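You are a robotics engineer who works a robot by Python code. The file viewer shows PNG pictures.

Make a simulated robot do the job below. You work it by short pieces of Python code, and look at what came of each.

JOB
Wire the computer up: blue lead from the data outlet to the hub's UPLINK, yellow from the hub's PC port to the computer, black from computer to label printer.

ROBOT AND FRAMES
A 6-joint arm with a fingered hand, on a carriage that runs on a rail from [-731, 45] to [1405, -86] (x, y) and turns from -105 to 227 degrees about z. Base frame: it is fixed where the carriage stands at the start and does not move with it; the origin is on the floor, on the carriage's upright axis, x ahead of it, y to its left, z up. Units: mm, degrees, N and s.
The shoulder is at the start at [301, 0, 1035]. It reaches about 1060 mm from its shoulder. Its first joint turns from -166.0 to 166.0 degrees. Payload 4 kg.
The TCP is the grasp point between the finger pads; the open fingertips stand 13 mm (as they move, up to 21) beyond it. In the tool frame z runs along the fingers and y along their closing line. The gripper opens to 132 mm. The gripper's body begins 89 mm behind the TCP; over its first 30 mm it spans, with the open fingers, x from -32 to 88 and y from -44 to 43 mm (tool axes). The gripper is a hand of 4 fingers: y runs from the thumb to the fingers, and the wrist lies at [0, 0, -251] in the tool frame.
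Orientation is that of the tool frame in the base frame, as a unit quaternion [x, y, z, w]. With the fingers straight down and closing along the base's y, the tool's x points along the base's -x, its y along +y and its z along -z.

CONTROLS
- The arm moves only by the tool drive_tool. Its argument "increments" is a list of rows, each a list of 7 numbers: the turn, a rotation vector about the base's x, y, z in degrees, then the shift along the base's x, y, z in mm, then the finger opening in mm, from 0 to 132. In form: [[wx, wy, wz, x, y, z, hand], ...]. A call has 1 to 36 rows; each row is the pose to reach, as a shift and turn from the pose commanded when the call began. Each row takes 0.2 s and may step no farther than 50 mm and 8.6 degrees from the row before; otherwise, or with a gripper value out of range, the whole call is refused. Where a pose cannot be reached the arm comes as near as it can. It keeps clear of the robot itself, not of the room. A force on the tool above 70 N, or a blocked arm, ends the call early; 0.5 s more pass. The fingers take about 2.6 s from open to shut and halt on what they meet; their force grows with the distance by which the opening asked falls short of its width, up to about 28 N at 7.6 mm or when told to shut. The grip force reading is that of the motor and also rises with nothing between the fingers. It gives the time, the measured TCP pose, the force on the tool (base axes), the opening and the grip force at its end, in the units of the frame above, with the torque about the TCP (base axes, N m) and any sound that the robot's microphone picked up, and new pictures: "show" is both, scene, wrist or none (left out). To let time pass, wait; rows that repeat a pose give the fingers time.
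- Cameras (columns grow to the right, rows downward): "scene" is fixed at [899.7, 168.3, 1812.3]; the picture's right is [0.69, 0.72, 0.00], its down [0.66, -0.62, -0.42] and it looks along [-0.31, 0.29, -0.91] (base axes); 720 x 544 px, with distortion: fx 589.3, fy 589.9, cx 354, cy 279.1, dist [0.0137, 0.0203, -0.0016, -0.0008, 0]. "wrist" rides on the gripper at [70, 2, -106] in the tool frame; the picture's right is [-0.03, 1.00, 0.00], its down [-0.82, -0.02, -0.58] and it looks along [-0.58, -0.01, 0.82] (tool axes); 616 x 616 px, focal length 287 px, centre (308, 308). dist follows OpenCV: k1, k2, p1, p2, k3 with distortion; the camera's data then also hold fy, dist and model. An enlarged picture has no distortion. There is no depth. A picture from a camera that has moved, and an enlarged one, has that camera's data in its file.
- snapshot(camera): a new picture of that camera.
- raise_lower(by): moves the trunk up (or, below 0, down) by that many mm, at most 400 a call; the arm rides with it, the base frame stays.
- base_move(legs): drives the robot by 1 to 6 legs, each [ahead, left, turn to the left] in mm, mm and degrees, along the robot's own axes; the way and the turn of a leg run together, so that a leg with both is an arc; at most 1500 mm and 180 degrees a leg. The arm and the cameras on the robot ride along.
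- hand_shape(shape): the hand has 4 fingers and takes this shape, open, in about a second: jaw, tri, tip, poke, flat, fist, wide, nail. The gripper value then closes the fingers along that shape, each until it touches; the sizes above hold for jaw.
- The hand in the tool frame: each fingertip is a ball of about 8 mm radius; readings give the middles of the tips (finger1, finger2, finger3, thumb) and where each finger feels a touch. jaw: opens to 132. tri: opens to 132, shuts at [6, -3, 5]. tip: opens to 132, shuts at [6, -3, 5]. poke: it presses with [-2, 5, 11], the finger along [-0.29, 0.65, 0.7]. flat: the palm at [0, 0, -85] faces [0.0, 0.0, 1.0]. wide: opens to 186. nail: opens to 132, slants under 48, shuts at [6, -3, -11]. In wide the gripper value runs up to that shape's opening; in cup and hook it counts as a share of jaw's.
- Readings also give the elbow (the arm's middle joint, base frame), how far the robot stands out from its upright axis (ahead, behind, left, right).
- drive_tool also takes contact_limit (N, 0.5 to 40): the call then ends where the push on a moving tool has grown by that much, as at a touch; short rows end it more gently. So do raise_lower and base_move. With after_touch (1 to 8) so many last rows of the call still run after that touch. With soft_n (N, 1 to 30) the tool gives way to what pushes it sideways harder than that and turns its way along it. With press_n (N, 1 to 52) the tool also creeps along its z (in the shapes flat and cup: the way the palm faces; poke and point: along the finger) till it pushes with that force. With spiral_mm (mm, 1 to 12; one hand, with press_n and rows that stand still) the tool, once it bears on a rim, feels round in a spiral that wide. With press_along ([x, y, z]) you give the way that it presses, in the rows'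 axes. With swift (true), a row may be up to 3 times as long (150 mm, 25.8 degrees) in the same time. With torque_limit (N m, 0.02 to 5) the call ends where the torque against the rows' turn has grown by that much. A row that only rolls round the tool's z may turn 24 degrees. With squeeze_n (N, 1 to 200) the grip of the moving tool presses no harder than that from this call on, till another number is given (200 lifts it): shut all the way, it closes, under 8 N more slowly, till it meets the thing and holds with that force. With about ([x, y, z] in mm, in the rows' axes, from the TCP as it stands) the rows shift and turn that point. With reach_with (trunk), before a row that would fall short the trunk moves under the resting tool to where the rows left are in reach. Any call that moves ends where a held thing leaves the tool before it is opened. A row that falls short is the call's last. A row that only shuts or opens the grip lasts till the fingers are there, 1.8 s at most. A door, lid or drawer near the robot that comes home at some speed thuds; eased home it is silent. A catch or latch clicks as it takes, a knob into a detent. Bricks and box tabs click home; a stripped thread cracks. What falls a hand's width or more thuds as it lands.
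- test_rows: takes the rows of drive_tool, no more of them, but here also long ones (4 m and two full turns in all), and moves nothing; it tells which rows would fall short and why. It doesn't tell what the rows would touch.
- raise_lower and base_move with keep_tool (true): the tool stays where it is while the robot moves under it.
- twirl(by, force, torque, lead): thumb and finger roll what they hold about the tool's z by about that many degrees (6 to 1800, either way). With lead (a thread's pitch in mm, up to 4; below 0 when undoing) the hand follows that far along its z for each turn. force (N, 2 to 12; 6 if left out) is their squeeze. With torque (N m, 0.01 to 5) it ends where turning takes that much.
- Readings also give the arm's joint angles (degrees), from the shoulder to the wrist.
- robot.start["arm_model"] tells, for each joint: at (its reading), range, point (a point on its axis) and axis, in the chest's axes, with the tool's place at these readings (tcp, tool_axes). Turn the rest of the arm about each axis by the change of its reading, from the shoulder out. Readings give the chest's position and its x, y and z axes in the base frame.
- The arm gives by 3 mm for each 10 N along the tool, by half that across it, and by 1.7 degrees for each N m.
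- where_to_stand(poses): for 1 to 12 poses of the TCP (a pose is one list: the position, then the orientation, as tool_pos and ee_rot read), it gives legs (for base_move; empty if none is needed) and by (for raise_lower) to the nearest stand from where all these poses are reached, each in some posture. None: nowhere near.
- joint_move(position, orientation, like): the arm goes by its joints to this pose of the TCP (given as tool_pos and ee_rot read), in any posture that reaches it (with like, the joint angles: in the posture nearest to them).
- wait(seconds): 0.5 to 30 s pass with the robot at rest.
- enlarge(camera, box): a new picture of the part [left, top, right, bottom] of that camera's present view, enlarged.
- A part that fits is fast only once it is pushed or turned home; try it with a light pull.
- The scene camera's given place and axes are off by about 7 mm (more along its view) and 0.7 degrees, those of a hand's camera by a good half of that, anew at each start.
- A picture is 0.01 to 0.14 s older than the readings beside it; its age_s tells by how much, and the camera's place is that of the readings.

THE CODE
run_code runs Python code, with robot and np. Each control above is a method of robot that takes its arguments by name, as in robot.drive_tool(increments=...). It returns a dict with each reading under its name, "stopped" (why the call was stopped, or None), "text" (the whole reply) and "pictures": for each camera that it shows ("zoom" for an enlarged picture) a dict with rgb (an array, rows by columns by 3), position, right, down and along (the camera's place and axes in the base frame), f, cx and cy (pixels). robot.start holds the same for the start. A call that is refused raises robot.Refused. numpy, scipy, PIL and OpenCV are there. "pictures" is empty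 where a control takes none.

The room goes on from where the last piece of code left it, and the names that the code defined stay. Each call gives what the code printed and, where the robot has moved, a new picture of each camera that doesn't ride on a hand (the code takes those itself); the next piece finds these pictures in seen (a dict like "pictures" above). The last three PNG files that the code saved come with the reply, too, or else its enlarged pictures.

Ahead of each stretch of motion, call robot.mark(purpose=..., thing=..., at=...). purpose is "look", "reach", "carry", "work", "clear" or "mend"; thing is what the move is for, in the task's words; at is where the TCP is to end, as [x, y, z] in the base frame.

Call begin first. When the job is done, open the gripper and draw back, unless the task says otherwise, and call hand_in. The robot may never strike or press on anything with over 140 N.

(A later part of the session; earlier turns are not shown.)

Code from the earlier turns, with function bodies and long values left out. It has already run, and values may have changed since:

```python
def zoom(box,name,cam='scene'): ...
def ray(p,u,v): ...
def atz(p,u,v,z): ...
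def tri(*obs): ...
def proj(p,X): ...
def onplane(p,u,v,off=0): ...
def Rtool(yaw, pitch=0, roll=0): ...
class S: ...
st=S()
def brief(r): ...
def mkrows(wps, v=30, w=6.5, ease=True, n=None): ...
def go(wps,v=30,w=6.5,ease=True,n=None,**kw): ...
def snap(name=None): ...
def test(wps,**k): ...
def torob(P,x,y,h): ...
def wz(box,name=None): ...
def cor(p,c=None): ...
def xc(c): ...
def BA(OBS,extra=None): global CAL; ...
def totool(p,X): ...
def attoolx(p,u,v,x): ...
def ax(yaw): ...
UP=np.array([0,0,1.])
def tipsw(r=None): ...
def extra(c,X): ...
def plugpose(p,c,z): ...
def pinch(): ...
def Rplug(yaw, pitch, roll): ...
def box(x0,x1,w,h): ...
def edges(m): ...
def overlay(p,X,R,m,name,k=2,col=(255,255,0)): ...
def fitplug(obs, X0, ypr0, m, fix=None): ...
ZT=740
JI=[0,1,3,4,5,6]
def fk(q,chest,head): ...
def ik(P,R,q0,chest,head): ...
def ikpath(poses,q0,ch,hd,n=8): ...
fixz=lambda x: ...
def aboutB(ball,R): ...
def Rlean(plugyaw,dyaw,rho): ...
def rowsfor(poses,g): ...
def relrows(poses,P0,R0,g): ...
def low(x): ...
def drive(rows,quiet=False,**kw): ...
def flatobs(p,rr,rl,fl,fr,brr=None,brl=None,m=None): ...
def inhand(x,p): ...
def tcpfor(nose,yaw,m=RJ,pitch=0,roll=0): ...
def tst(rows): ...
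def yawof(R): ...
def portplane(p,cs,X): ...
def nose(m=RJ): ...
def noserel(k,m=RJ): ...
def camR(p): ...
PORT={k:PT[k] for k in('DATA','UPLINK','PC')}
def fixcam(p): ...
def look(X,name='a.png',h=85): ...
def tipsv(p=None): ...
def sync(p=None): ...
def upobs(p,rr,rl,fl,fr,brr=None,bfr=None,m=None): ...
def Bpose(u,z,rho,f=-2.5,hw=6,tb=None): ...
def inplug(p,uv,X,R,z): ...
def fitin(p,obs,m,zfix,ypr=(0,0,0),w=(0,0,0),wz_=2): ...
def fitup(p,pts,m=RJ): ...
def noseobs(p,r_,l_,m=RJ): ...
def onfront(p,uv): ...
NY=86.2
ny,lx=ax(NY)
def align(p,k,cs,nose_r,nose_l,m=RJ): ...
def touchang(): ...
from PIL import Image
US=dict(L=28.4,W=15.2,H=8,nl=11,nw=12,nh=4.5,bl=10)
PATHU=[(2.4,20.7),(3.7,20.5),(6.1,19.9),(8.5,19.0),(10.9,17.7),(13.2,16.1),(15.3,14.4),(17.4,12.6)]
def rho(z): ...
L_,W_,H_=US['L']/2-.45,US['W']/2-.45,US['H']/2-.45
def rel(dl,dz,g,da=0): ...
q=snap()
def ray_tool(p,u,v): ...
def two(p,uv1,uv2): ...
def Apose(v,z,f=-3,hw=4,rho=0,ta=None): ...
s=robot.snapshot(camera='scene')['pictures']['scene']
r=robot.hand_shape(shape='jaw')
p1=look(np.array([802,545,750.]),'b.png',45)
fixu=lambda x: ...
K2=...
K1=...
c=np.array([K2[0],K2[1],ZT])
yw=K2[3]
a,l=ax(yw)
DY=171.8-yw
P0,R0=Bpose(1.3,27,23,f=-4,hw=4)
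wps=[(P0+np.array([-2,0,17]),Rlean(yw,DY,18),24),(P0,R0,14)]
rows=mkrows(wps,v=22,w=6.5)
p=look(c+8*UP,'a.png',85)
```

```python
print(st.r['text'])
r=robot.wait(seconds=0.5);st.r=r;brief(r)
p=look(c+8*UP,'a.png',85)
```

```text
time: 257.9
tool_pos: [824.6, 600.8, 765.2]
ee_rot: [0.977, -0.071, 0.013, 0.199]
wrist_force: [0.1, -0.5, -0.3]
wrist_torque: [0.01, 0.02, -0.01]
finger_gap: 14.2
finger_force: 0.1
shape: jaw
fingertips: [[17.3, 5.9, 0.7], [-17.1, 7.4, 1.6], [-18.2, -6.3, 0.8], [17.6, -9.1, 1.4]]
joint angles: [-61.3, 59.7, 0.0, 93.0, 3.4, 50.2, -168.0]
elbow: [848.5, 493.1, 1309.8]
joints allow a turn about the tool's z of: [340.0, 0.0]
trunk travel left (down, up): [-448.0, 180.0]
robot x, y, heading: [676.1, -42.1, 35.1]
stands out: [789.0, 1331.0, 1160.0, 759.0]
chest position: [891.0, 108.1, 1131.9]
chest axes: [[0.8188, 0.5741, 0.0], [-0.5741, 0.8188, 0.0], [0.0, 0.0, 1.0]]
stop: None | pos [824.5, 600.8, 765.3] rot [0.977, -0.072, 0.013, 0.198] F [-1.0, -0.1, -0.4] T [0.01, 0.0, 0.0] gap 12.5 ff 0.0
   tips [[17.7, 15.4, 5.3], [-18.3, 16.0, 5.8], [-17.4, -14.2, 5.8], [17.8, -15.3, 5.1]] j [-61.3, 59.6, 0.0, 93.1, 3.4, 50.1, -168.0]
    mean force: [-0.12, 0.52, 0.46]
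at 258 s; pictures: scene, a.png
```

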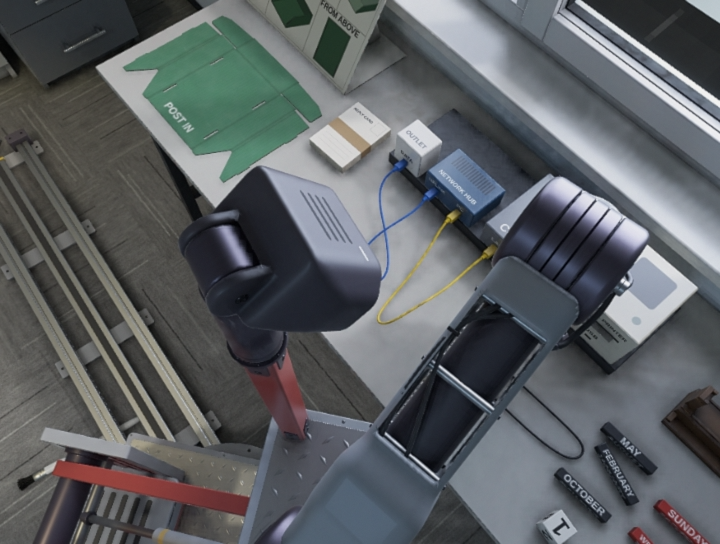

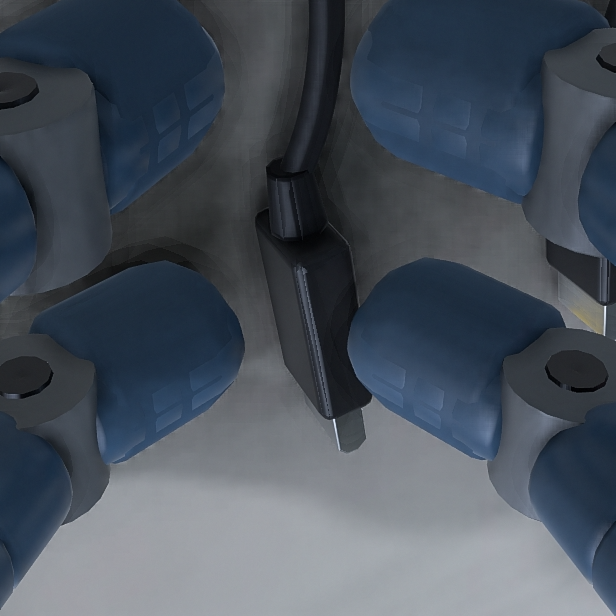

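```python
pts=[(301,265),(349,247),(371,401),(330,418),(256,214),(287,368)]
x=fitup(p,pts,US)
dK=x[:3]-K2[:3];print('offset to far view',dK)
c=np.array([x[0],x[1],x[2]-US['W']/2]);yw=x[3];a,l=ax(yw);M=np.array([a,l,UP]).T
DY=171.8-yw
TB=np.array([-18.1,15.4,5.3]);sync()
robot.mark(purpose='work',thing='black lead plug: roll it flat and pinch it',at=[float(v) for v in Bpose(19,9.3,0,f=-4,hw=4)[0]])
rows=rowsfor([Bpose(1.2,z,23,f=-4,hw=4) for z in (23.8,21.8,20.6)],14)
drive(rows);print(st.r.get('touch'),touchang())
p=look(c+8*UP,'a.png',85)
print('B rel',(tipsv(p)[1]-c)@M,'A rel',(tipsv(p)[2]-c)@M)
```

```text
fit [799.6 592.5 747.7 179.7   0.5  88.8] cost 3.0
  B rel [-4.2  6.7 24.9] A rel [ -9.5 -20.7  13.3]
offset to far view [-0.4 -0.4 -0.1]
stop: None | pos [823.9, 603.4, 762.9] rot [0.978, -0.071, 0.013, 0.198] F [-0.5, -0.4, 1.7] T [-0.05, 0.07, 0.03] gap 14.2 ff 0.1
   tips [[17.7, 15.4, 5.3], [-17.4, 16.1, 5.0], [-17.9, -15.3, 4.1], [18.5, -14.7, 5.6]] j [-61.3, 60.1, 0.0, 92.6, 3.5, 50.2, -168.0]
    touch: [-, [-18.6, 12.1, 11.3], -, -]
    joints allow a turn about the tool's z of: [340.0, 0.0]
[None, [-18.6, 12.1, 11.3], None, None] 32.41230661835122
B rel [-4.6  4.3 23.4] A rel [ -8.5 -24.7  12.1]
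at 259 s; pictures: scene, a.png
```

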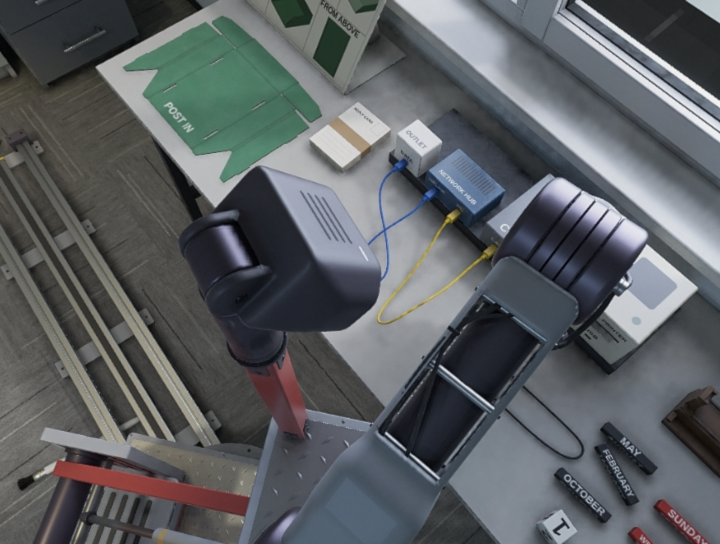

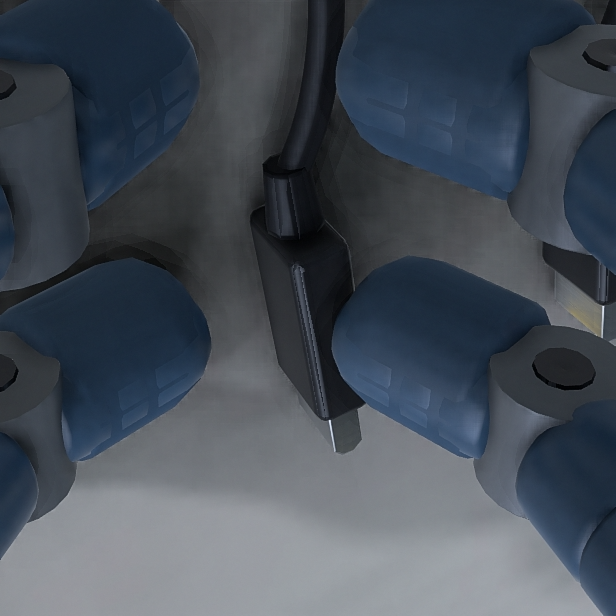

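```python
PATHF=[(u,z,rho(z)) for u,z in PATHU]+[(18.0,11.4,3.8),(18.5,10.2,1.8),(18.8,9.0,0)]
rows=rowsfor([Bpose(u,z,r_,f=-4,hw=4) for u,z,r_ in PATHF],14)
drive(rows);print(st.r.get('touch'),touchang())
p=look(c+4*UP+10*l,'a.png',85)
print('B rel',(tipsv(p)[1]-c)@M,'A rel',(tipsv(p)[2]-c)@M)
p1=look(np.array([802,545,750.]),'b.png',60);st.v=p
```

```text
stop: None | pos [825.1, 583.9, 755.0] rot [0.997, -0.072, 0.002, 0.001] F [-1.0, 0.7, 0.4] T [-0.03, -0.02, 0.01] gap 13.3 ff 0.0
   tips [[17.7, 15.4, 5.3], [-17.7, 15.0, 4.7], [-17.9, -15.3, 4.1], [18.5, -14.7, 5.6]] j [-63.1, 51.7, 0.0, 115.5, -0.6, 12.9, -163.0]
    joints allow a turn about the tool's z of: [330.0, -10.0]
None None
B rel [-5.5 21.6 10.2] A rel [-9.5 -8.5 10.7]
at 262 s; pictures: scene, a.png, b.png
```

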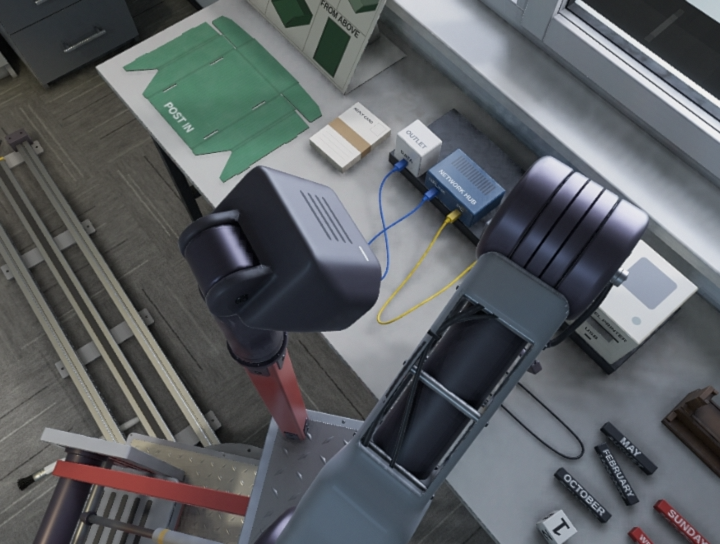

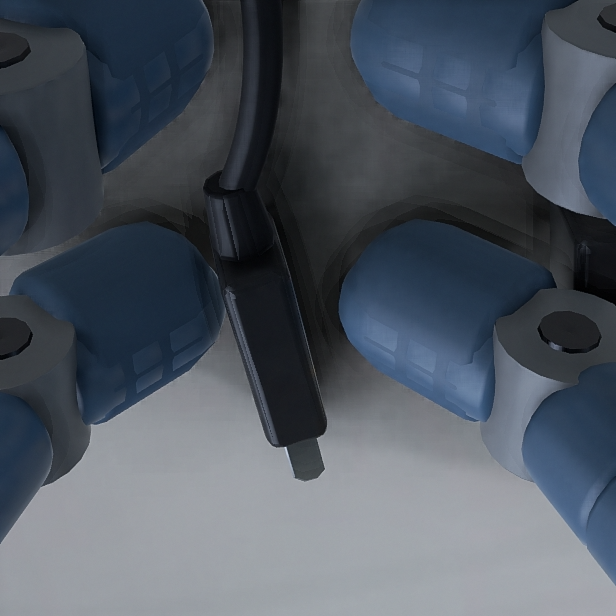

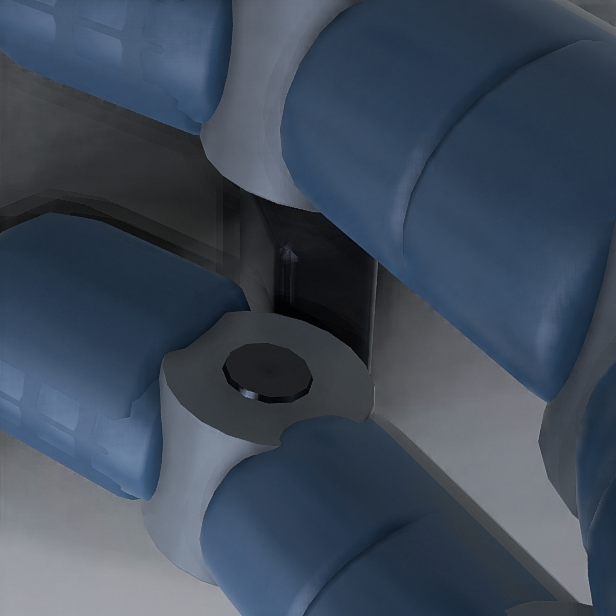

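```python
x=fitplug(upobs(p,(226,290),(287,271),(326,432),(274,448),m=US),c+7.6*UP+3*l,[yw,0,90],US,lambda x:[(x[2]-747.6)*1.5,x[4]*.5,(x[5]-90)*.5])
print((x[:3]-c)@M)
c=np.array([x[0],x[1],ZT]);yw=x[3];a,l=ax(yw);M=np.array([a,l,UP]).T
DY=171.8-yw;sync()
print((st.p+st.R.apply(TB)-c)@M)
robot.mark(purpose='mend',thing='black lead plug: pad back on its top',at=[float(v) for v in Bpose(1.8,26,23,f=-4,hw=4)[0]])
rows=rowsfor([Bpose(u,z,r_,f=-4,hw=4) for u,z,r_ in [(13,14,4),(11.5,20,10),(8,25,16),(4,27,21),(1.8,26,23)]],14)
drive(rows)
p=look(c+8*UP,'a.png',85)
```

```text
fit [800.5 587.6 747.8 183.2   0.8  86.4] cost 7.1
[-0.9  4.9  7.7]
[-3.2 17.2  9.7]
stop: None | pos [824.6, 596.5, 766.0] rot [0.977, -0.07, 0.026, 0.197] F [0.3, 0.2, -0.3] T [0.05, 0.03, -0.03] gap 13.4 ff 0.1
   tips [[17.7, 15.4, 5.3], [-17.7, 15.0, 4.7], [-17.9, -15.3, 4.1], [18.5, -14.7, 5.6]] j [-62.1, 59.2, 0.0, 93.9, 1.9, 49.9, -166.3]
    joints allow a turn about the tool's z of: [330.0, 0.0]
at 263 s; pictures: scene, a.png
```

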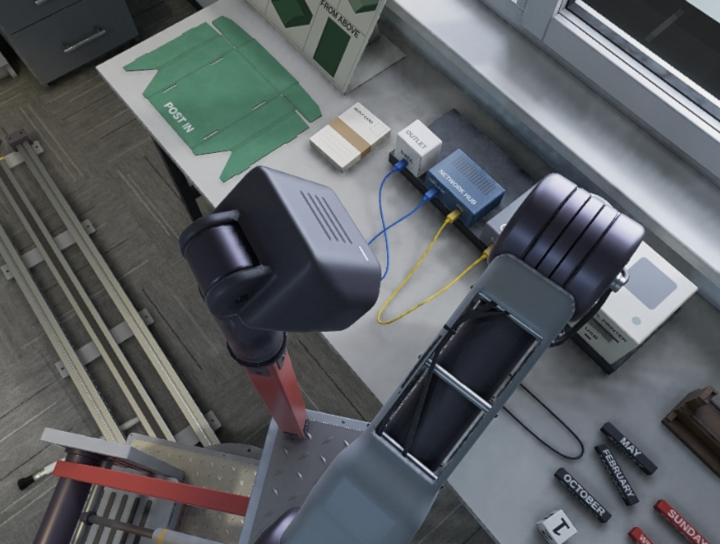

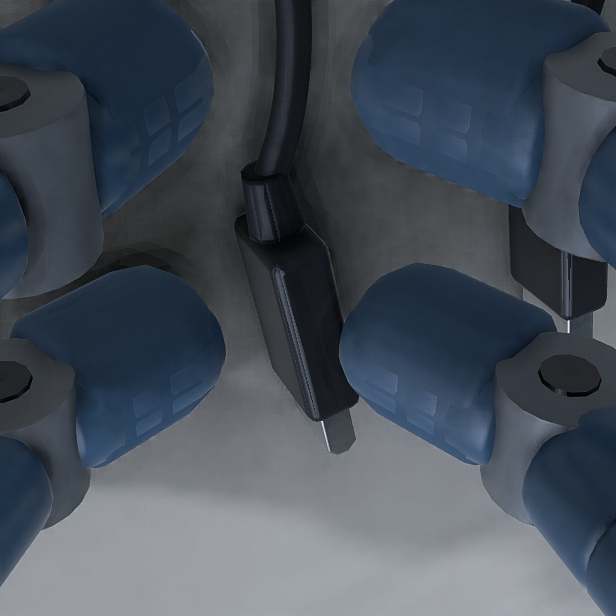

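```python
pts=[(277,269),(328,246),(357,400),(316,420),(236,219),(274,371)]
x=fitup(p,pts,US)
c=np.array([x[0],x[1],x[2]-US['W']/2]);yw=x[3];a,l=ax(yw);M=np.array([a,l,UP]).T
DY=171.8-yw;sync()
robot.mark(purpose='work',thing='black lead plug: roll it flat and pinch it',at=[float(v) for v in Bpose(19,9.3,0,f=-4,hw=4)[0]])
PRESS=[(1.8,23.5,23),(1.8,21.3,22.3),(1.8,20.0,21.3),(1.8,19.7,21)]
PATH2=[(3,19.5,20.6),(4.3,19.3,20),(6.5,18.6,18.5),(8.7,17.7,16.6),(10.8,16.4,14),(12.8,15.0,11.2),(14.6,13.6,8.4),(16.2,12.3,5.8)]
rows=rowsfor([Bpose(u,z,r_,f=-4,hw=4) for u,z,r_ in PRESS+PATH2],14)
drive(rows);print(st.r.get('touch'),touchang())
p=look(c+4*UP+10*l,'a.png',85)
print('B rel',(tipsv(p)[1]-c)@M,'A rel',(tipsv(p)[2]-c)@M)
```

```text
fit [800.9 589.7 747.6 182.4  -0.1  88.7] cost 2.7
  B rel [-3.8  6.8 26.4] A rel [ -9.5 -20.9  15.4]
stop: None | pos [825.4, 583.5, 757.2] rot [0.996, -0.072, 0.005, 0.049] F [-0.8, 0.0, 2.3] T [0.02, 0.04, -0.03] gap 13.4 ff 0.1
   tips [[17.7, 15.4, 5.3], [-18.5, 16.1, 5.9], [-17.9, -15.3, 4.1], [18.5, -14.7, 5.6]] j [-62.6, 52.8, 0.0, 111.3, 1.5, 21.7, -165.7]
    touch: [-, [-18.7, 9.4, 9.1], [-18.6, -9.2, 9.5], -]
    joints allow a turn about the tool's z of: [340.0, 0.0]
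[None, [-18.7, 9.4, 9.1], [-18.6, -9.2, 9.5], None] 64.47030200946696
B rel [-2.9 20.3 12.2] A rel [ -9.2 -10.5  10.9]
at 267 s; pictures: scene, a.png
```

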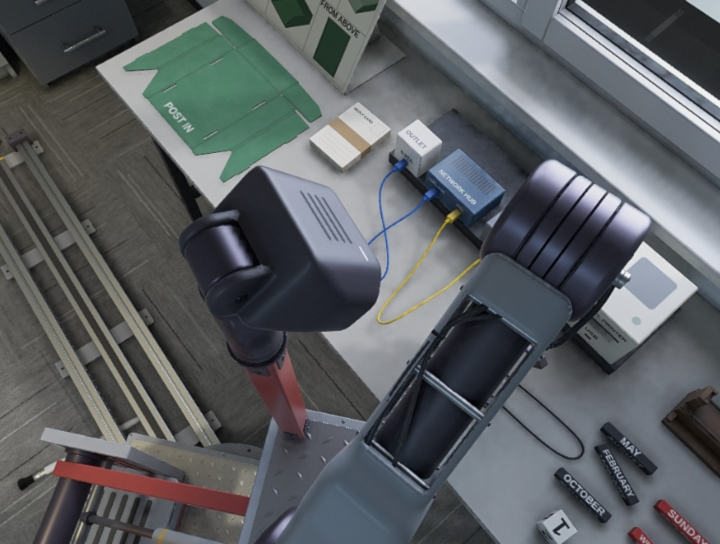

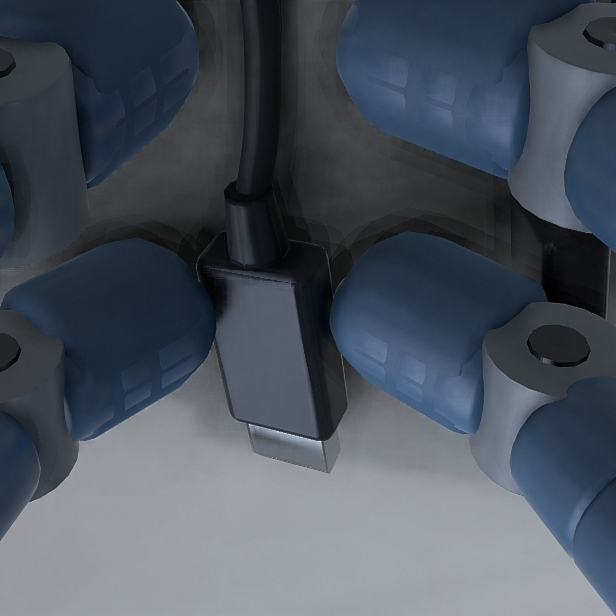

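```python
PATH3=[(17.3,11.0,3.6),(18.2,9.7,1.4),(18.8,8.4,-0.8)]
rows=rowsfor([Bpose(u,z,r_,f=-4,hw=4) for u,z,r_ in PATH3],14)
drive(rows);print(st.r.get('touch'),touchang())
p=look(c+4*UP+10*l,'a.png',85)
print('B rel',(tipsv(p)[1]-c)@M,'A rel',(tipsv(p)[2]-c)@M)
p1=look(np.array([802,545,750.]),'b.png',60);st.v=p
```

```text
stop: None | pos [826.6, 578.3, 755.2] rot [0.997, -0.072, -0.001, -0.005] F [-1.0, 0.9, 1.8] T [-0.06, 0.03, 0.02] gap 13.9 ff 0.0
   tips [[17.7, 15.4, 5.3], [-17.8, 14.9, 3.9], [-18.2, -15.9, 5.6], [18.5, -14.7, 5.6]] j [-62.9, 51.3, 0.0, 116.8, -0.2, 11.2, -163.5]
    touch: [-, [-18.5, 19.7, 5.0], [-17.6, -9.3, 7.8], -]
    joints allow a turn about the tool's z of: [340.0, -10.0]
[None, [-18.5, 19.7, 5.0], [-17.6, -9.3, 7.8], None] -77.09259132873416
B rel [-4.7 23.1 11.1] A rel [-10.   -7.2   9.7]
at 269 s; pictures: scene, a.png, b.png
```

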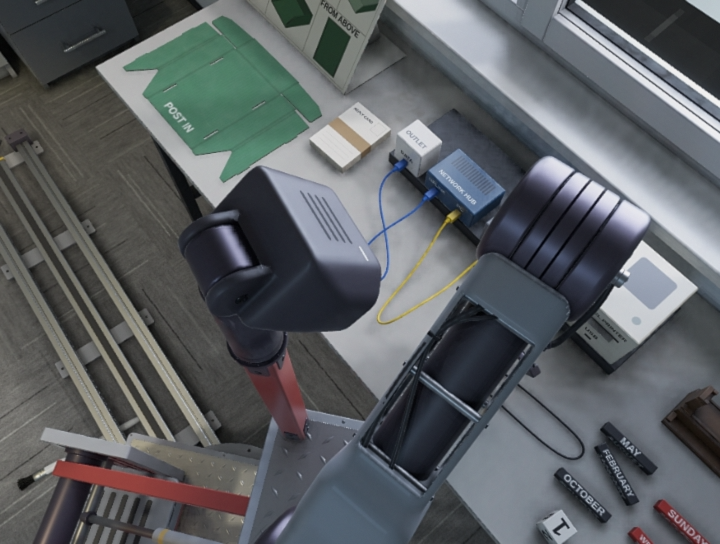

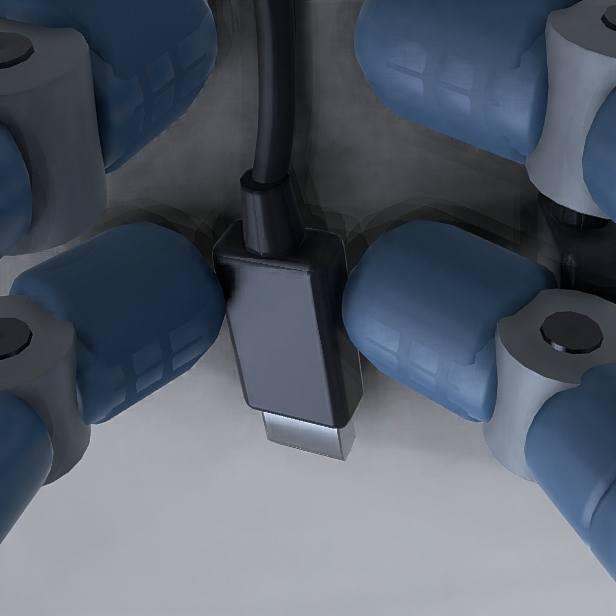

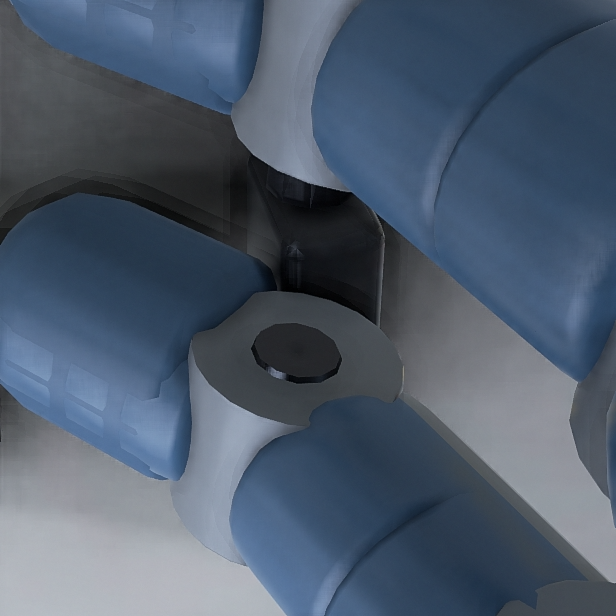

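```python
obs=flatobs(p,(215,256),(314,268),(339,428),(251,407),(229,221),(344,232),m=US)+[(p,(L_,W_,-H_),(361,391))]
x=fitplug(obs,c+8*l+6*UP,[yw,0,20],US,lambda x:[x[4]*.2])
print((x[:3]-c)@M, totool(p,x[:3]))
overlay(p,x[:3],Rplug(*x[3:]),US,'a.png',k=1)
overlay(p1,K1[:3],Rplug(*K1[3:]),US,'b.png',k=1)
print((st.p+st.R.apply(TB)-c)@M, (K1[:3]-c)@M)
```

```text
fit [802.5 581.9 748.2 179.7  -0.4  22.6] cost 15.7
[-1.3  7.9  8.2] [-23.9   0.5   6.9]
[-4.  22.8  8.4] [ 3.  43.7  8. ]
at 269 s; pictures: a.png, b.png
```

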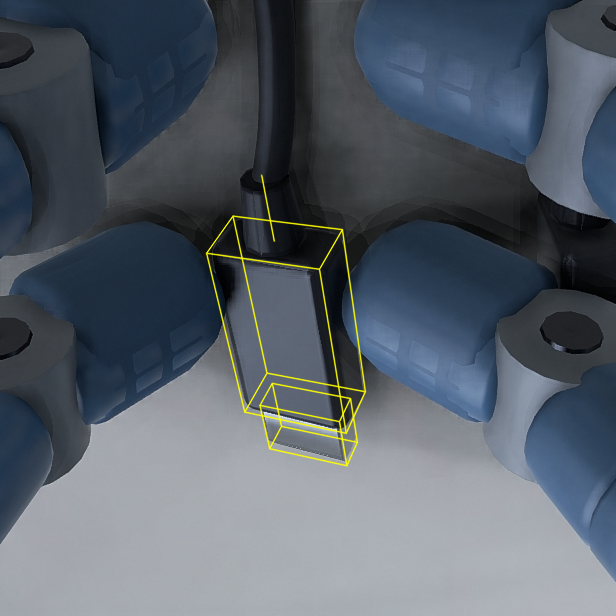

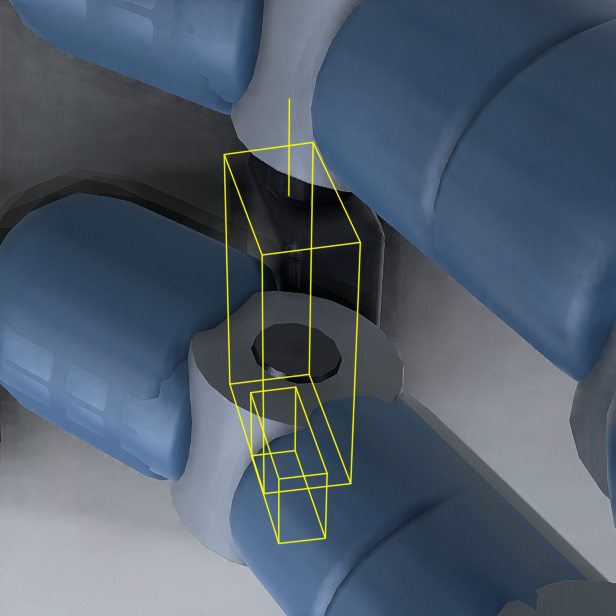

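```python
def rel(dl,dz,g,da=0): return [0,0,0]+list(dl*l+dz*UP+da*a)+[g]
robot.mark(purpose='work',thing='black lead plug: seat it deeper in the pinch on its twin',at=[float(v) for v in st.p+37.3*l+10.5*UP+5*a])
rows=[rel(0,1,11),rel(0,1.5,11),rel(0,7,11),rel(1,15,11),rel(9,19.5,11,1),rel(21,20.5,11,3),rel(32,20,11,4.5),rel(36.6,17.8,11,5),rel(37.3,14.8,11,5),rel(37.3,12.2,11,5),rel(37.3,10.6,14,5),rel(37.3,10.3,14,5)]
drive(rows);print(st.r.get('touch'))
p=look(st.p+st.R.apply([-22,0,6]),'a.png',85)
print((tipsv(p)-c)@M)
```

```text
stop: None | pos [821.4, 541.6, 764.2] rot [0.997, -0.072, 0.001, -0.006] F [0.1, 0.9, 0.5] T [0.03, 0.03, -0.02] gap 12.5 ff 0.1
   tips [[17.7, 15.4, 5.3], [-17.9, 15.6, 5.7], [-17.6, -15.2, 4.6], [17.6, -14.7, 5.2]] j [-64.1, 48.5, 0.0, 123.7, -1.6, 7.1, -161.0]
    joints allow a turn about the tool's z of: [340.0, -10.0]
None
[[-33.5  67.6  19.3]
 [  1.5  61.2  18.9]
 [ -4.5  31.   20.4]
 [-39.   38.   19.8]]
at 272 s; pictures: scene, a.png
```

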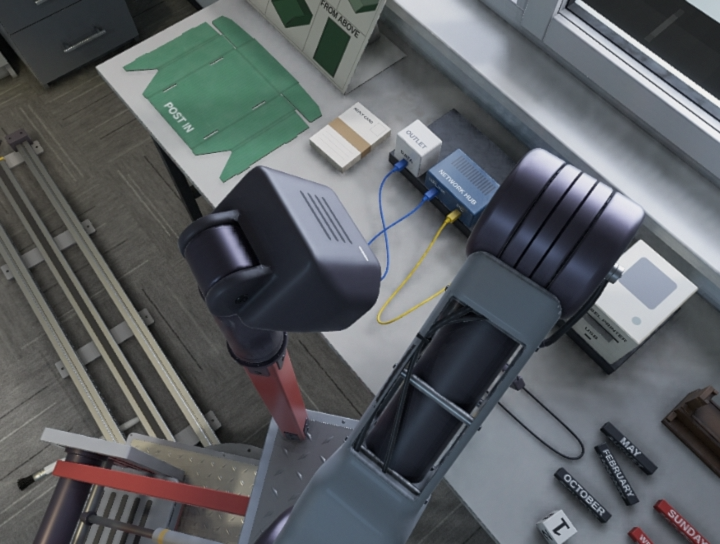

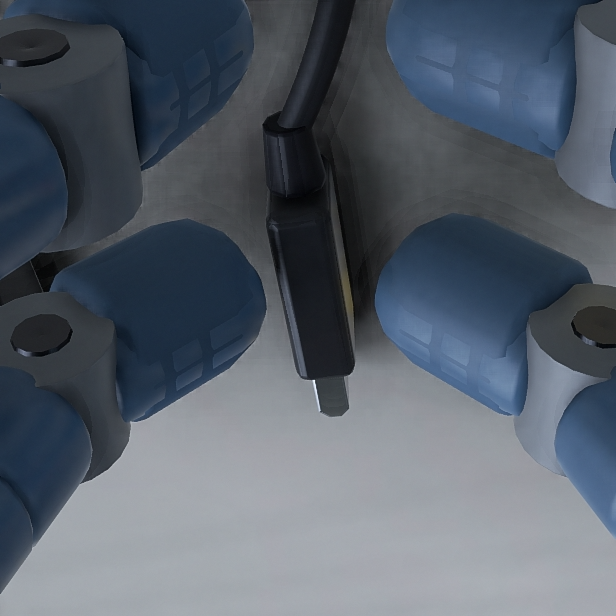

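```python
q=snap();Image.fromarray(q['rgb']).save('b.png')
p2=look(np.array([802,582,748.]),'a.png',70);st.v=p
```

```text
at 272 s; pictures: b.png, a.png
```

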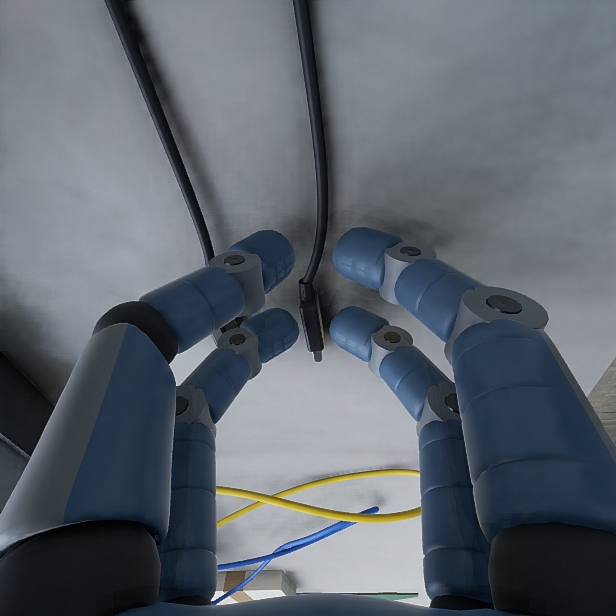

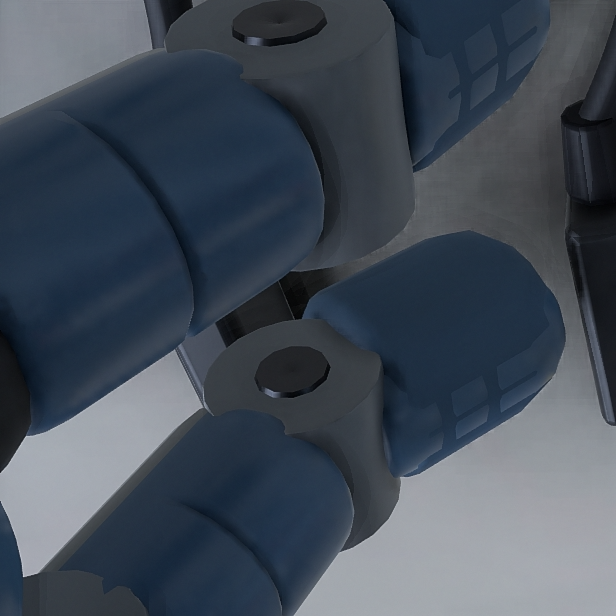

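```python
z1=fixcam(wz([400,220,616,436],'a.png'))
z2=fixcam(wz([400,400,616,616],'b.png'))
print(two(q,(502,305),(457,405)), two(q,(410,251),(392,337)))
print(robot.start['arm_model'])
```

```text
(array([ 30.5,  42.3, -46.1]), array([ -5.5,  42.3, -46.2])) (array([ 29.5,  31. , -14.5]), array([ -6.5,  30.7, -14.4]))
{'at': [-3.02, -16.64, 0.0, 126.57, 0.0, 70.07, -86.99], 'range': [[-164.0, 164.0], [-84.0, 118.0], [0.0, 0.0], [2.0, 147.0], [-164.0, 164.0], [-115.0, 115.0], [-172.0, 172.0]], 'point': [[0.0, 0.0, -162.5], [0.0, 0.0, 0.0], [-36.4, -1.9, 121.9], [-83.0, -4.4, 417.7], [43.6, 2.3, 414.3], [283.7, 14.9, 327.2], [283.7, 14.9, 257.2]], 'axis': [[0.0, 0.0, -1.0], [-0.0526, 0.9986, 0.0], [0.0, 0.0, 0.0], [-0.0526, 0.9986, 0.0], [0.9388, 0.0495, -0.3409], [-0.0526, 0.9986, 0.0], [0.0001, 0.0, -1.0]], 'slides': [False, False, False, False, False, False, False], 'tcp': [283.7, 14.9, 75.8], 'tool_axes': [[-1.0, -0.0001, -0.0001], [-0.0001, 1.0, 0.0], [0.0001, 0.0, -1.0]]}
at 272 s; pictures: a.png, b.png
```

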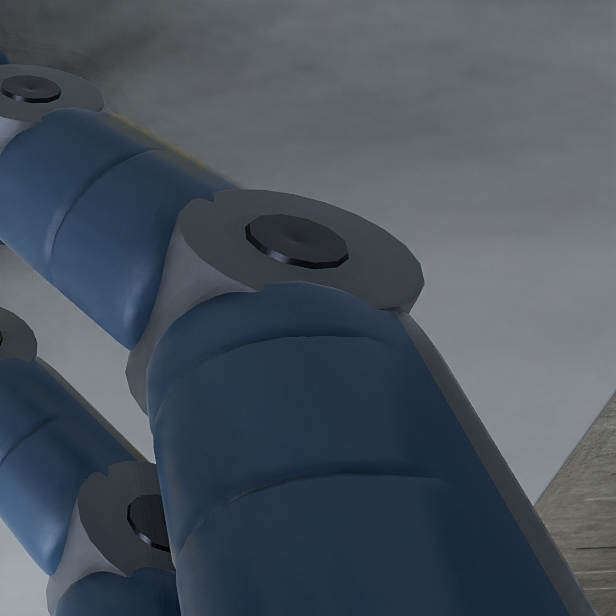

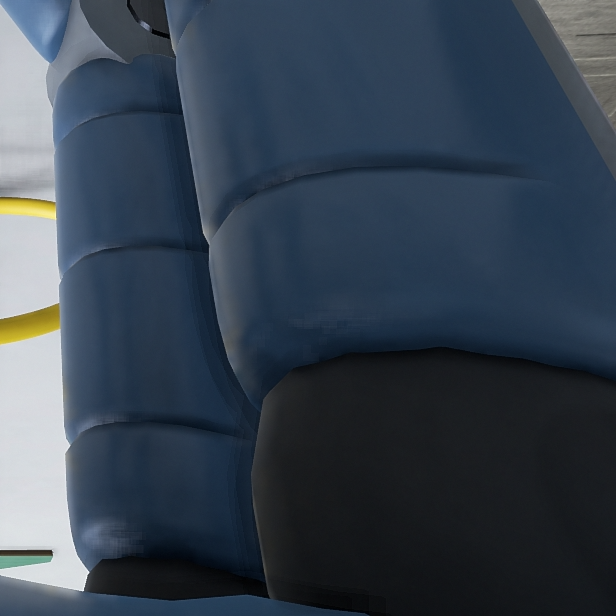

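```python
print(robot.start['pictures'].keys())
Image.fromarray(robot.start['pictures']['scene']['rgb']).resize((1080,816),Image.LANCZOS).save('a.png')
print(robot.start['text'][:1500])
import os;print(os.listdir('.'))
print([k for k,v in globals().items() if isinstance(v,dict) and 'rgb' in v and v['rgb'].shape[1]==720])
```

```text
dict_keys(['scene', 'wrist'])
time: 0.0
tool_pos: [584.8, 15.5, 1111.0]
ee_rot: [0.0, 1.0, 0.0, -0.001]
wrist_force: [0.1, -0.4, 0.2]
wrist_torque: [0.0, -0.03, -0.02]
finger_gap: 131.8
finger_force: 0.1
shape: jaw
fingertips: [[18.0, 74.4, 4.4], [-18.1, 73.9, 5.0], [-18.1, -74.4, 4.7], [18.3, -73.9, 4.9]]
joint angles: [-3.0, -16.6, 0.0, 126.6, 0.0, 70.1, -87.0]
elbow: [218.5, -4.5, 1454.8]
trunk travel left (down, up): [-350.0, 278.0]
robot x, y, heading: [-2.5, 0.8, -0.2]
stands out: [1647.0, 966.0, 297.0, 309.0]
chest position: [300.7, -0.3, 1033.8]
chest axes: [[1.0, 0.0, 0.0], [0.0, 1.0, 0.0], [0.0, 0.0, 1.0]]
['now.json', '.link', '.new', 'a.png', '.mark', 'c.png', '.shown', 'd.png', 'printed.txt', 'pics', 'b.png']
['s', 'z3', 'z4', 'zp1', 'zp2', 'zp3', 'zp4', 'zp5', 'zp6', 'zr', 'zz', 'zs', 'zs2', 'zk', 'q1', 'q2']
at 272 s; pictures: a.png
```

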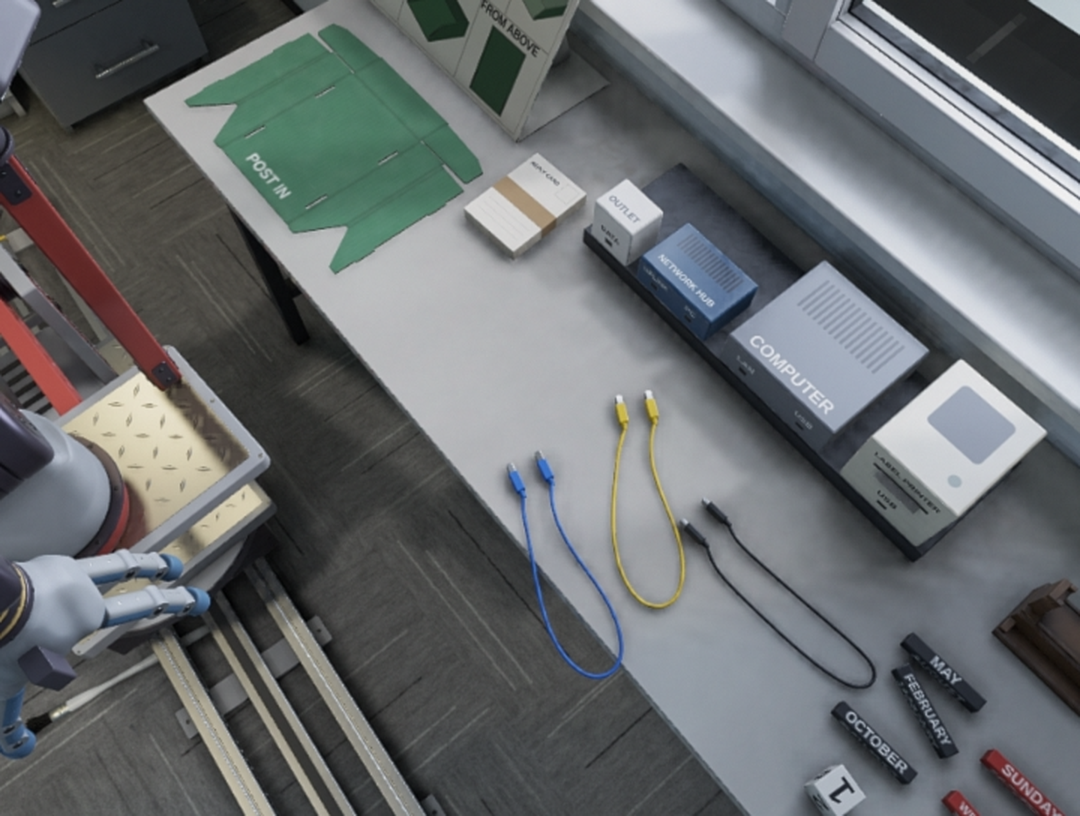

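```python
zA=zoom([540,330,720,510],'a.png')
S0=robot.start['pictures']['scene']
im=Image.fromarray(S0['rgb']).crop((480,250,720,470)).resize((1080,990),Image.LANCZOS);im.save('b.png')
for nm,uv,z in [('edge',(97,67),740),('edge',(353,373),740),('edge',(497,544),740),('plinth RF bottom',(610,374),740),('MAY w',(604,428),760),('MAY e',(654,470),760),('FEB w',(597,447),760),('punch w',(663,420),740),('punch top',(708,388),790),('cube',(557,522),770),('OCT w',(558,472),760)]:
    print(nm,atz(cor(S0),*uv,z))
```

```text
edge [-270.1  442.8  740. ]
edge [683.3 375.7 740. ]
edge [1056.1  351.3  740. ]
plinth RF bottom [1010.6  721.9  740. ]
MAY w [1059.6  624.7  760. ]
MAY e [1159.3  629.   760. ]
FEB w [1070.9  589.5  760. ]
punch w [1125.6  721.6  740. ]
punch top [1136.1  799.3  790. ]
cube [1096.9  442.   770. ]
OCT w [1051.   507.8  760. ]
at 272 s; pictures: a.png, b.png
```

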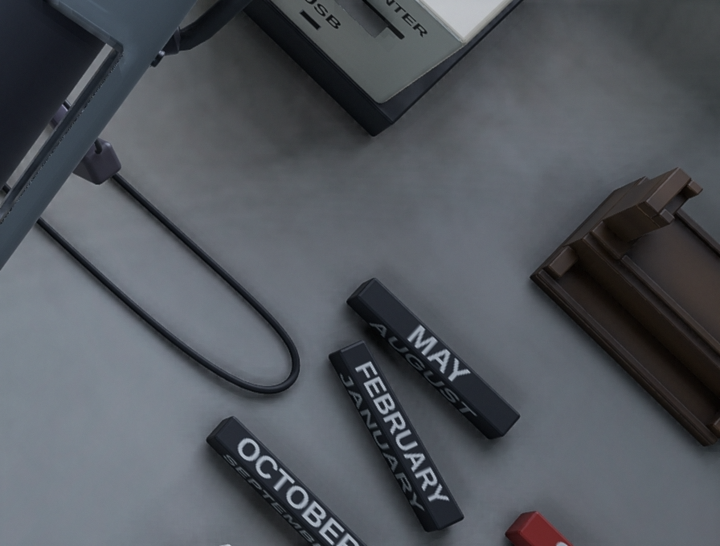

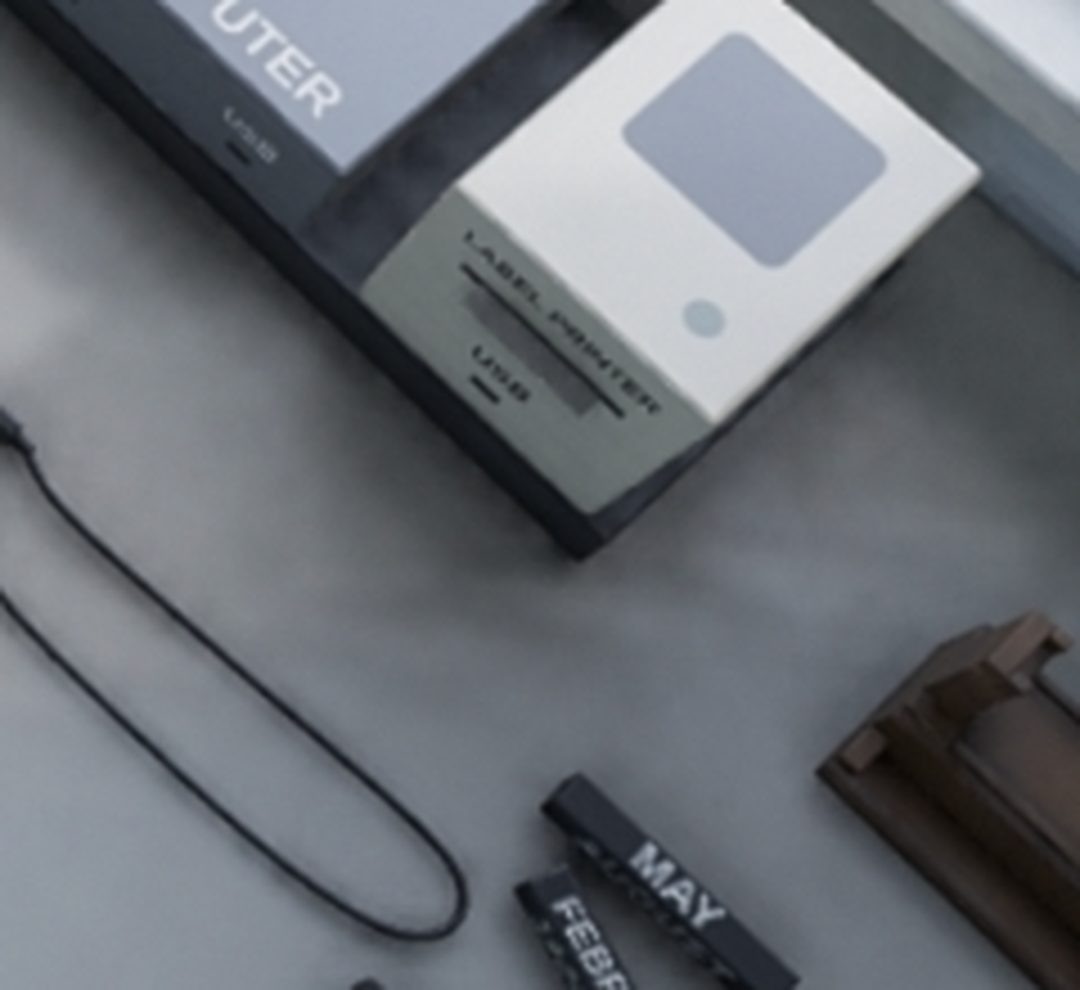

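```python
print(atz(cor(p2),220,325,755),atz(cor(p2),292,300,740))
q0=np.array(st.r['joint angles']);ch=np.array(st.r['chest position']);hd=35.04
def portpose(k,gap,up,dl,delta,yawoff,beta=4,pin=np.array([-8,3.5,0.])):
    # plug pinched on its broad faces; returns the TCP pose
    Rp=Rplug(NY-yawoff,0,180-delta)
    Rh=Rp*Rplug(0,0,90).inv()*Rtool(0,beta,0)
    nose=PORT[k]-gap*ny+up*UP+dl*lx
    X=nose-Rp.apply([US['L']/2+US['nl'],0,0])+Rp.apply(pin)
    return X-Rh.apply([-18,0,5]),Rh
for k in('USB','PUSB'):
    P,R=portpose(k,0,0,0,7,6 if k=='USB' else 0);print(k,P,R.apply([0,0,1]),'wrist',P+R.apply([0,0,-251]))
Pa=np.array([825,587,757.]);Ra=Rtool(176,4,0)
Pb,Rb=portpose('USB',45,45,0,12,6)
mid=(np.array([828,610,815.]),Rlean(140,0,25))
qq=ikpath([(Pa,Ra),(Pa+[0,0,25],Ra),mid,(Pb,Rb),portpose('USB',0,0,0,7,6)],q0,ch,hd)
qq=ikpath([portpose('PUSB',0,0,0,7,0)],qq,ch,hd)
```

```text
[806.9 589.3 755. ] [798.2 587.1 740. ]
USB [798.8 681.6 792.1] [-1.   0.2 -0.1] wrist [1040.7  622.1  822.6]
PUSB [938.9 673.1 792.1] [-1.   0.1 -0.1] wrist [1185.7  639.1  822.6]
[ -60.8   51.4  115.6   17.9   13.  -187.6] err 0.0 wrist [ 842.5  585.8 1007.8] j5 -2.0 18.0 j7 -188.0 -161.0
[ -60.8   48.1  116.6   15.3   15.1 -185. ] err 0.0 wrist [ 842.5  585.8 1032.8] j5 15.0 18.0 j7 -188.0 -185.0
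[ -54.5   53.6   97.2   20.3   50.8 -156.4] err 0.0 wrist [ 896.3  691.4 1042.8] j5 15.0 20.0 j7 -185.0 -156.0
[ -38.    67.3  105.8   85.5   78.5 -173.9] err 0.0 wrist [1034.5  577.7  889.8] j5 20.0 85.0 j7 -174.0 -156.0
[ -38.7   77.6   91.1   86.2   83.6 -169.2] err 0.0 wrist [1041.1  622.   822.6] j5 85.0 86.0 j7 -174.0 -169.0
[ -25.9   81.6   75.6   67.8   91.5 -159.4] err 0.0 wrist [1186.1  639.1  822.6] j5 68.0 86.0 j7 -169.0 -159.0
at 272 s; pictures: none, as the robot has not moved
```

```python
for dz in(-100,-180,-260):
    print('trunk',dz)
    chz=ch+[0,0,dz]
    q1_,_=ik(st.p+[0,0,15],st.R,q0,chz,hd);print(q1_[JI])
    qq=ikpath([(Pa,Ra),(Pa+[0,0,25],Ra),mid,(Pb,Rb),portpose('USB',0,0,0,7,6),portpose('PUSB',0,0,0,7,0)],q1_,chz,hd)
    print('elbow',fk(qq,chz,hd)[2][2])
```

```text
trunk -100
[ -64.    32.8  126.1   -0.3   20.3 -162.5]
[ -60.8   38.6  118.3   10.3   22.7 -179.7] err 0.0 wrist [ 842.5  585.8 1007.8] j5 -0.0 10.0 j7 -180.0 -163.0
[ -60.8   35.6  118.4    9.2   25.6 -178.4] err 0.0 wrist [ 842.5  585.8 1032.8] j5 9.0 10.0 j7 -180.0 -178.0
[ -54.5   43.2   98.6   18.2   59.3 -152.8] err 0.0 wrist [ 896.3  691.4 1042.8] j5 9.0 18.0 j7 -178.0 -153.0
[ -38.    54.2  112.7   84.3   79.  -167.6] err 0.0 wrist [1034.5  577.7  889.8] j5 18.0 84.0 j7 -168.0 -153.0
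[ -38.7   64.8  100.4   85.8   83.9 -165.6] err 0.0 wrist [1041.1  622.   822.6] j5 84.0 86.0 j7 -168.0 -166.0
[ -25.9   69.2   85.5   67.8   92.5 -157. ] err 0.0 wrist [1186.1  639.1  822.6] j5 68.0 86.0 j7 -166.0 -157.0
elbow [1090.4  466.9 1145.5]
trunk -180
[ -64.    22.8  124.9   -0.2   31.5 -162.6]
[ -60.8   29.3  117.8    7.4   32.4 -176.4] err 0.0 wrist [ 842.5  585.8 1007.8] j5 -0.0 7.0 j7 -176.0 -163.0
[ -60.8   26.7  117.2    6.8   35.6 -175.7] err 0.0 wrist [ 842.5  585.8 1032.8] j5 7.0 7.0 j7 -176.0 -176.0
[ -54.5   36.1   97.2   16.9   67.5 -149.9] err 0.0 wrist [ 896.3  691.4 1042.8] j5 7.0 17.0 j7 -176.0 -150.0
[ -38.    44.   115.7   82.9   79.8 -160.3] err 0.0 wrist [1034.5  577.7  889.8] j5 17.0 83.0 j7 -160.0 -150.0
[ -38.7   54.9  105.2   85.3   84.3 -160.6] err 0.0 wrist [1041.1  622.   822.6] j5 83.0 85.0 j7 -161.0 -160.0
[ -25.9   59.9   90.5   68.1   94.1 -153. ] err 0.0 wrist [1186.1  639.1  822.6] j5 68.0 85.0 j7 -161.0 -153.0
elbow [1078.9  446.3 1129.9]
trunk -260
[ -64.    14.5  121.3   -0.1   43.4 -162.7]
[ -60.8   21.3  115.     5.8   43.1 -174.4] err 0.0 wrist [ 842.5  585.8 1007.8] j5 -0.0 6.0 j7 -174.0 -163.0
[ -60.8   19.2  113.7    5.4   46.6 -173.9] err 0.0 wrist [ 842.5  585.8 1032.8] j5 5.0 6.0 j7 -174.0 -174.0
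[ -54.5   30.3   93.4   16.    76.6 -147. ] err 0.0 wrist [ 896.3  691.4 1042.8] j5 5.0 16.0 j7 -174.0 -147.0
[ -38.    34.5  116.4   81.4   81.1 -151.4] err 0.0 wrist [1034.5  577.7  889.8] j5 16.0 81.0 j7 -151.0 -147.0
[ -38.7   45.5  107.8   84.7   84.9 -153.7] err 0.0 wrist [1041.1  622.   822.6] j5 81.0 85.0 j7 -154.0 -151.0
[ -25.9   51.4   93.1   68.6   96.3 -147.4] err 0.0 wrist [1186.1  639.1  822.6] j5 69.0 85.0 j7 -154.0 -147.0
elbow [1064.   419.5 1105.3]
at 272 s; pictures: none, as the robot has not moved
```

```python
sync()
robot.mark(purpose='mend',thing='black lead plug for the computer: take it by its broad faces',at=[828,585,775])
wps=[(st.p+[0,2,13],Rtool(171.5),20),(np.array([828,584,778.]),Rtool(171.5),22)]
rows=mkrows(wps,v=16);print(len(rows))
drive(rows)
r=robot.raise_lower(by=-120,keep_tool=True);st.r=r;brief(r)
p=look(np.array([802,587,750.]),'a.png',75);sync()
```

```text
5
stop: None | pos [830.2, 583.2, 776.7] rot [0.997, -0.073, 0.0, 0.002] F [-1.2, 0.1, 0.2] T [-0.02, -0.01, -0.02] gap 20.2 ff 0.0
   tips [[17.9, 18.3, 6.4], [-17.3, 18.6, 5.6], [-17.4, -19.1, 5.0], [17.8, -18.9, 6.2]] j [-62.3, 48.8, 0.0, 116.5, 0.4, 14.9, -164.7]
    joints allow a turn about the tool's z of: [340.0, -10.0]
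stop: None | pos [829.9, 583.2, 776.7] rot [0.997, -0.073, 0.0, 0.001] F [0.4, -0.3, -0.3] T [0.01, 0.03, -0.02] gap 20.2 ff 0.0
   tips [[17.9, 18.3, 6.4], [-17.3, 18.6, 5.6], [-17.4, -19.1, 5.0], [17.8, -18.9, 6.2]] j [-67.4, 32.4, 0.0, 121.9, 0.2, 25.8, -159.5]
at 276 s; pictures: scene, a.png
```

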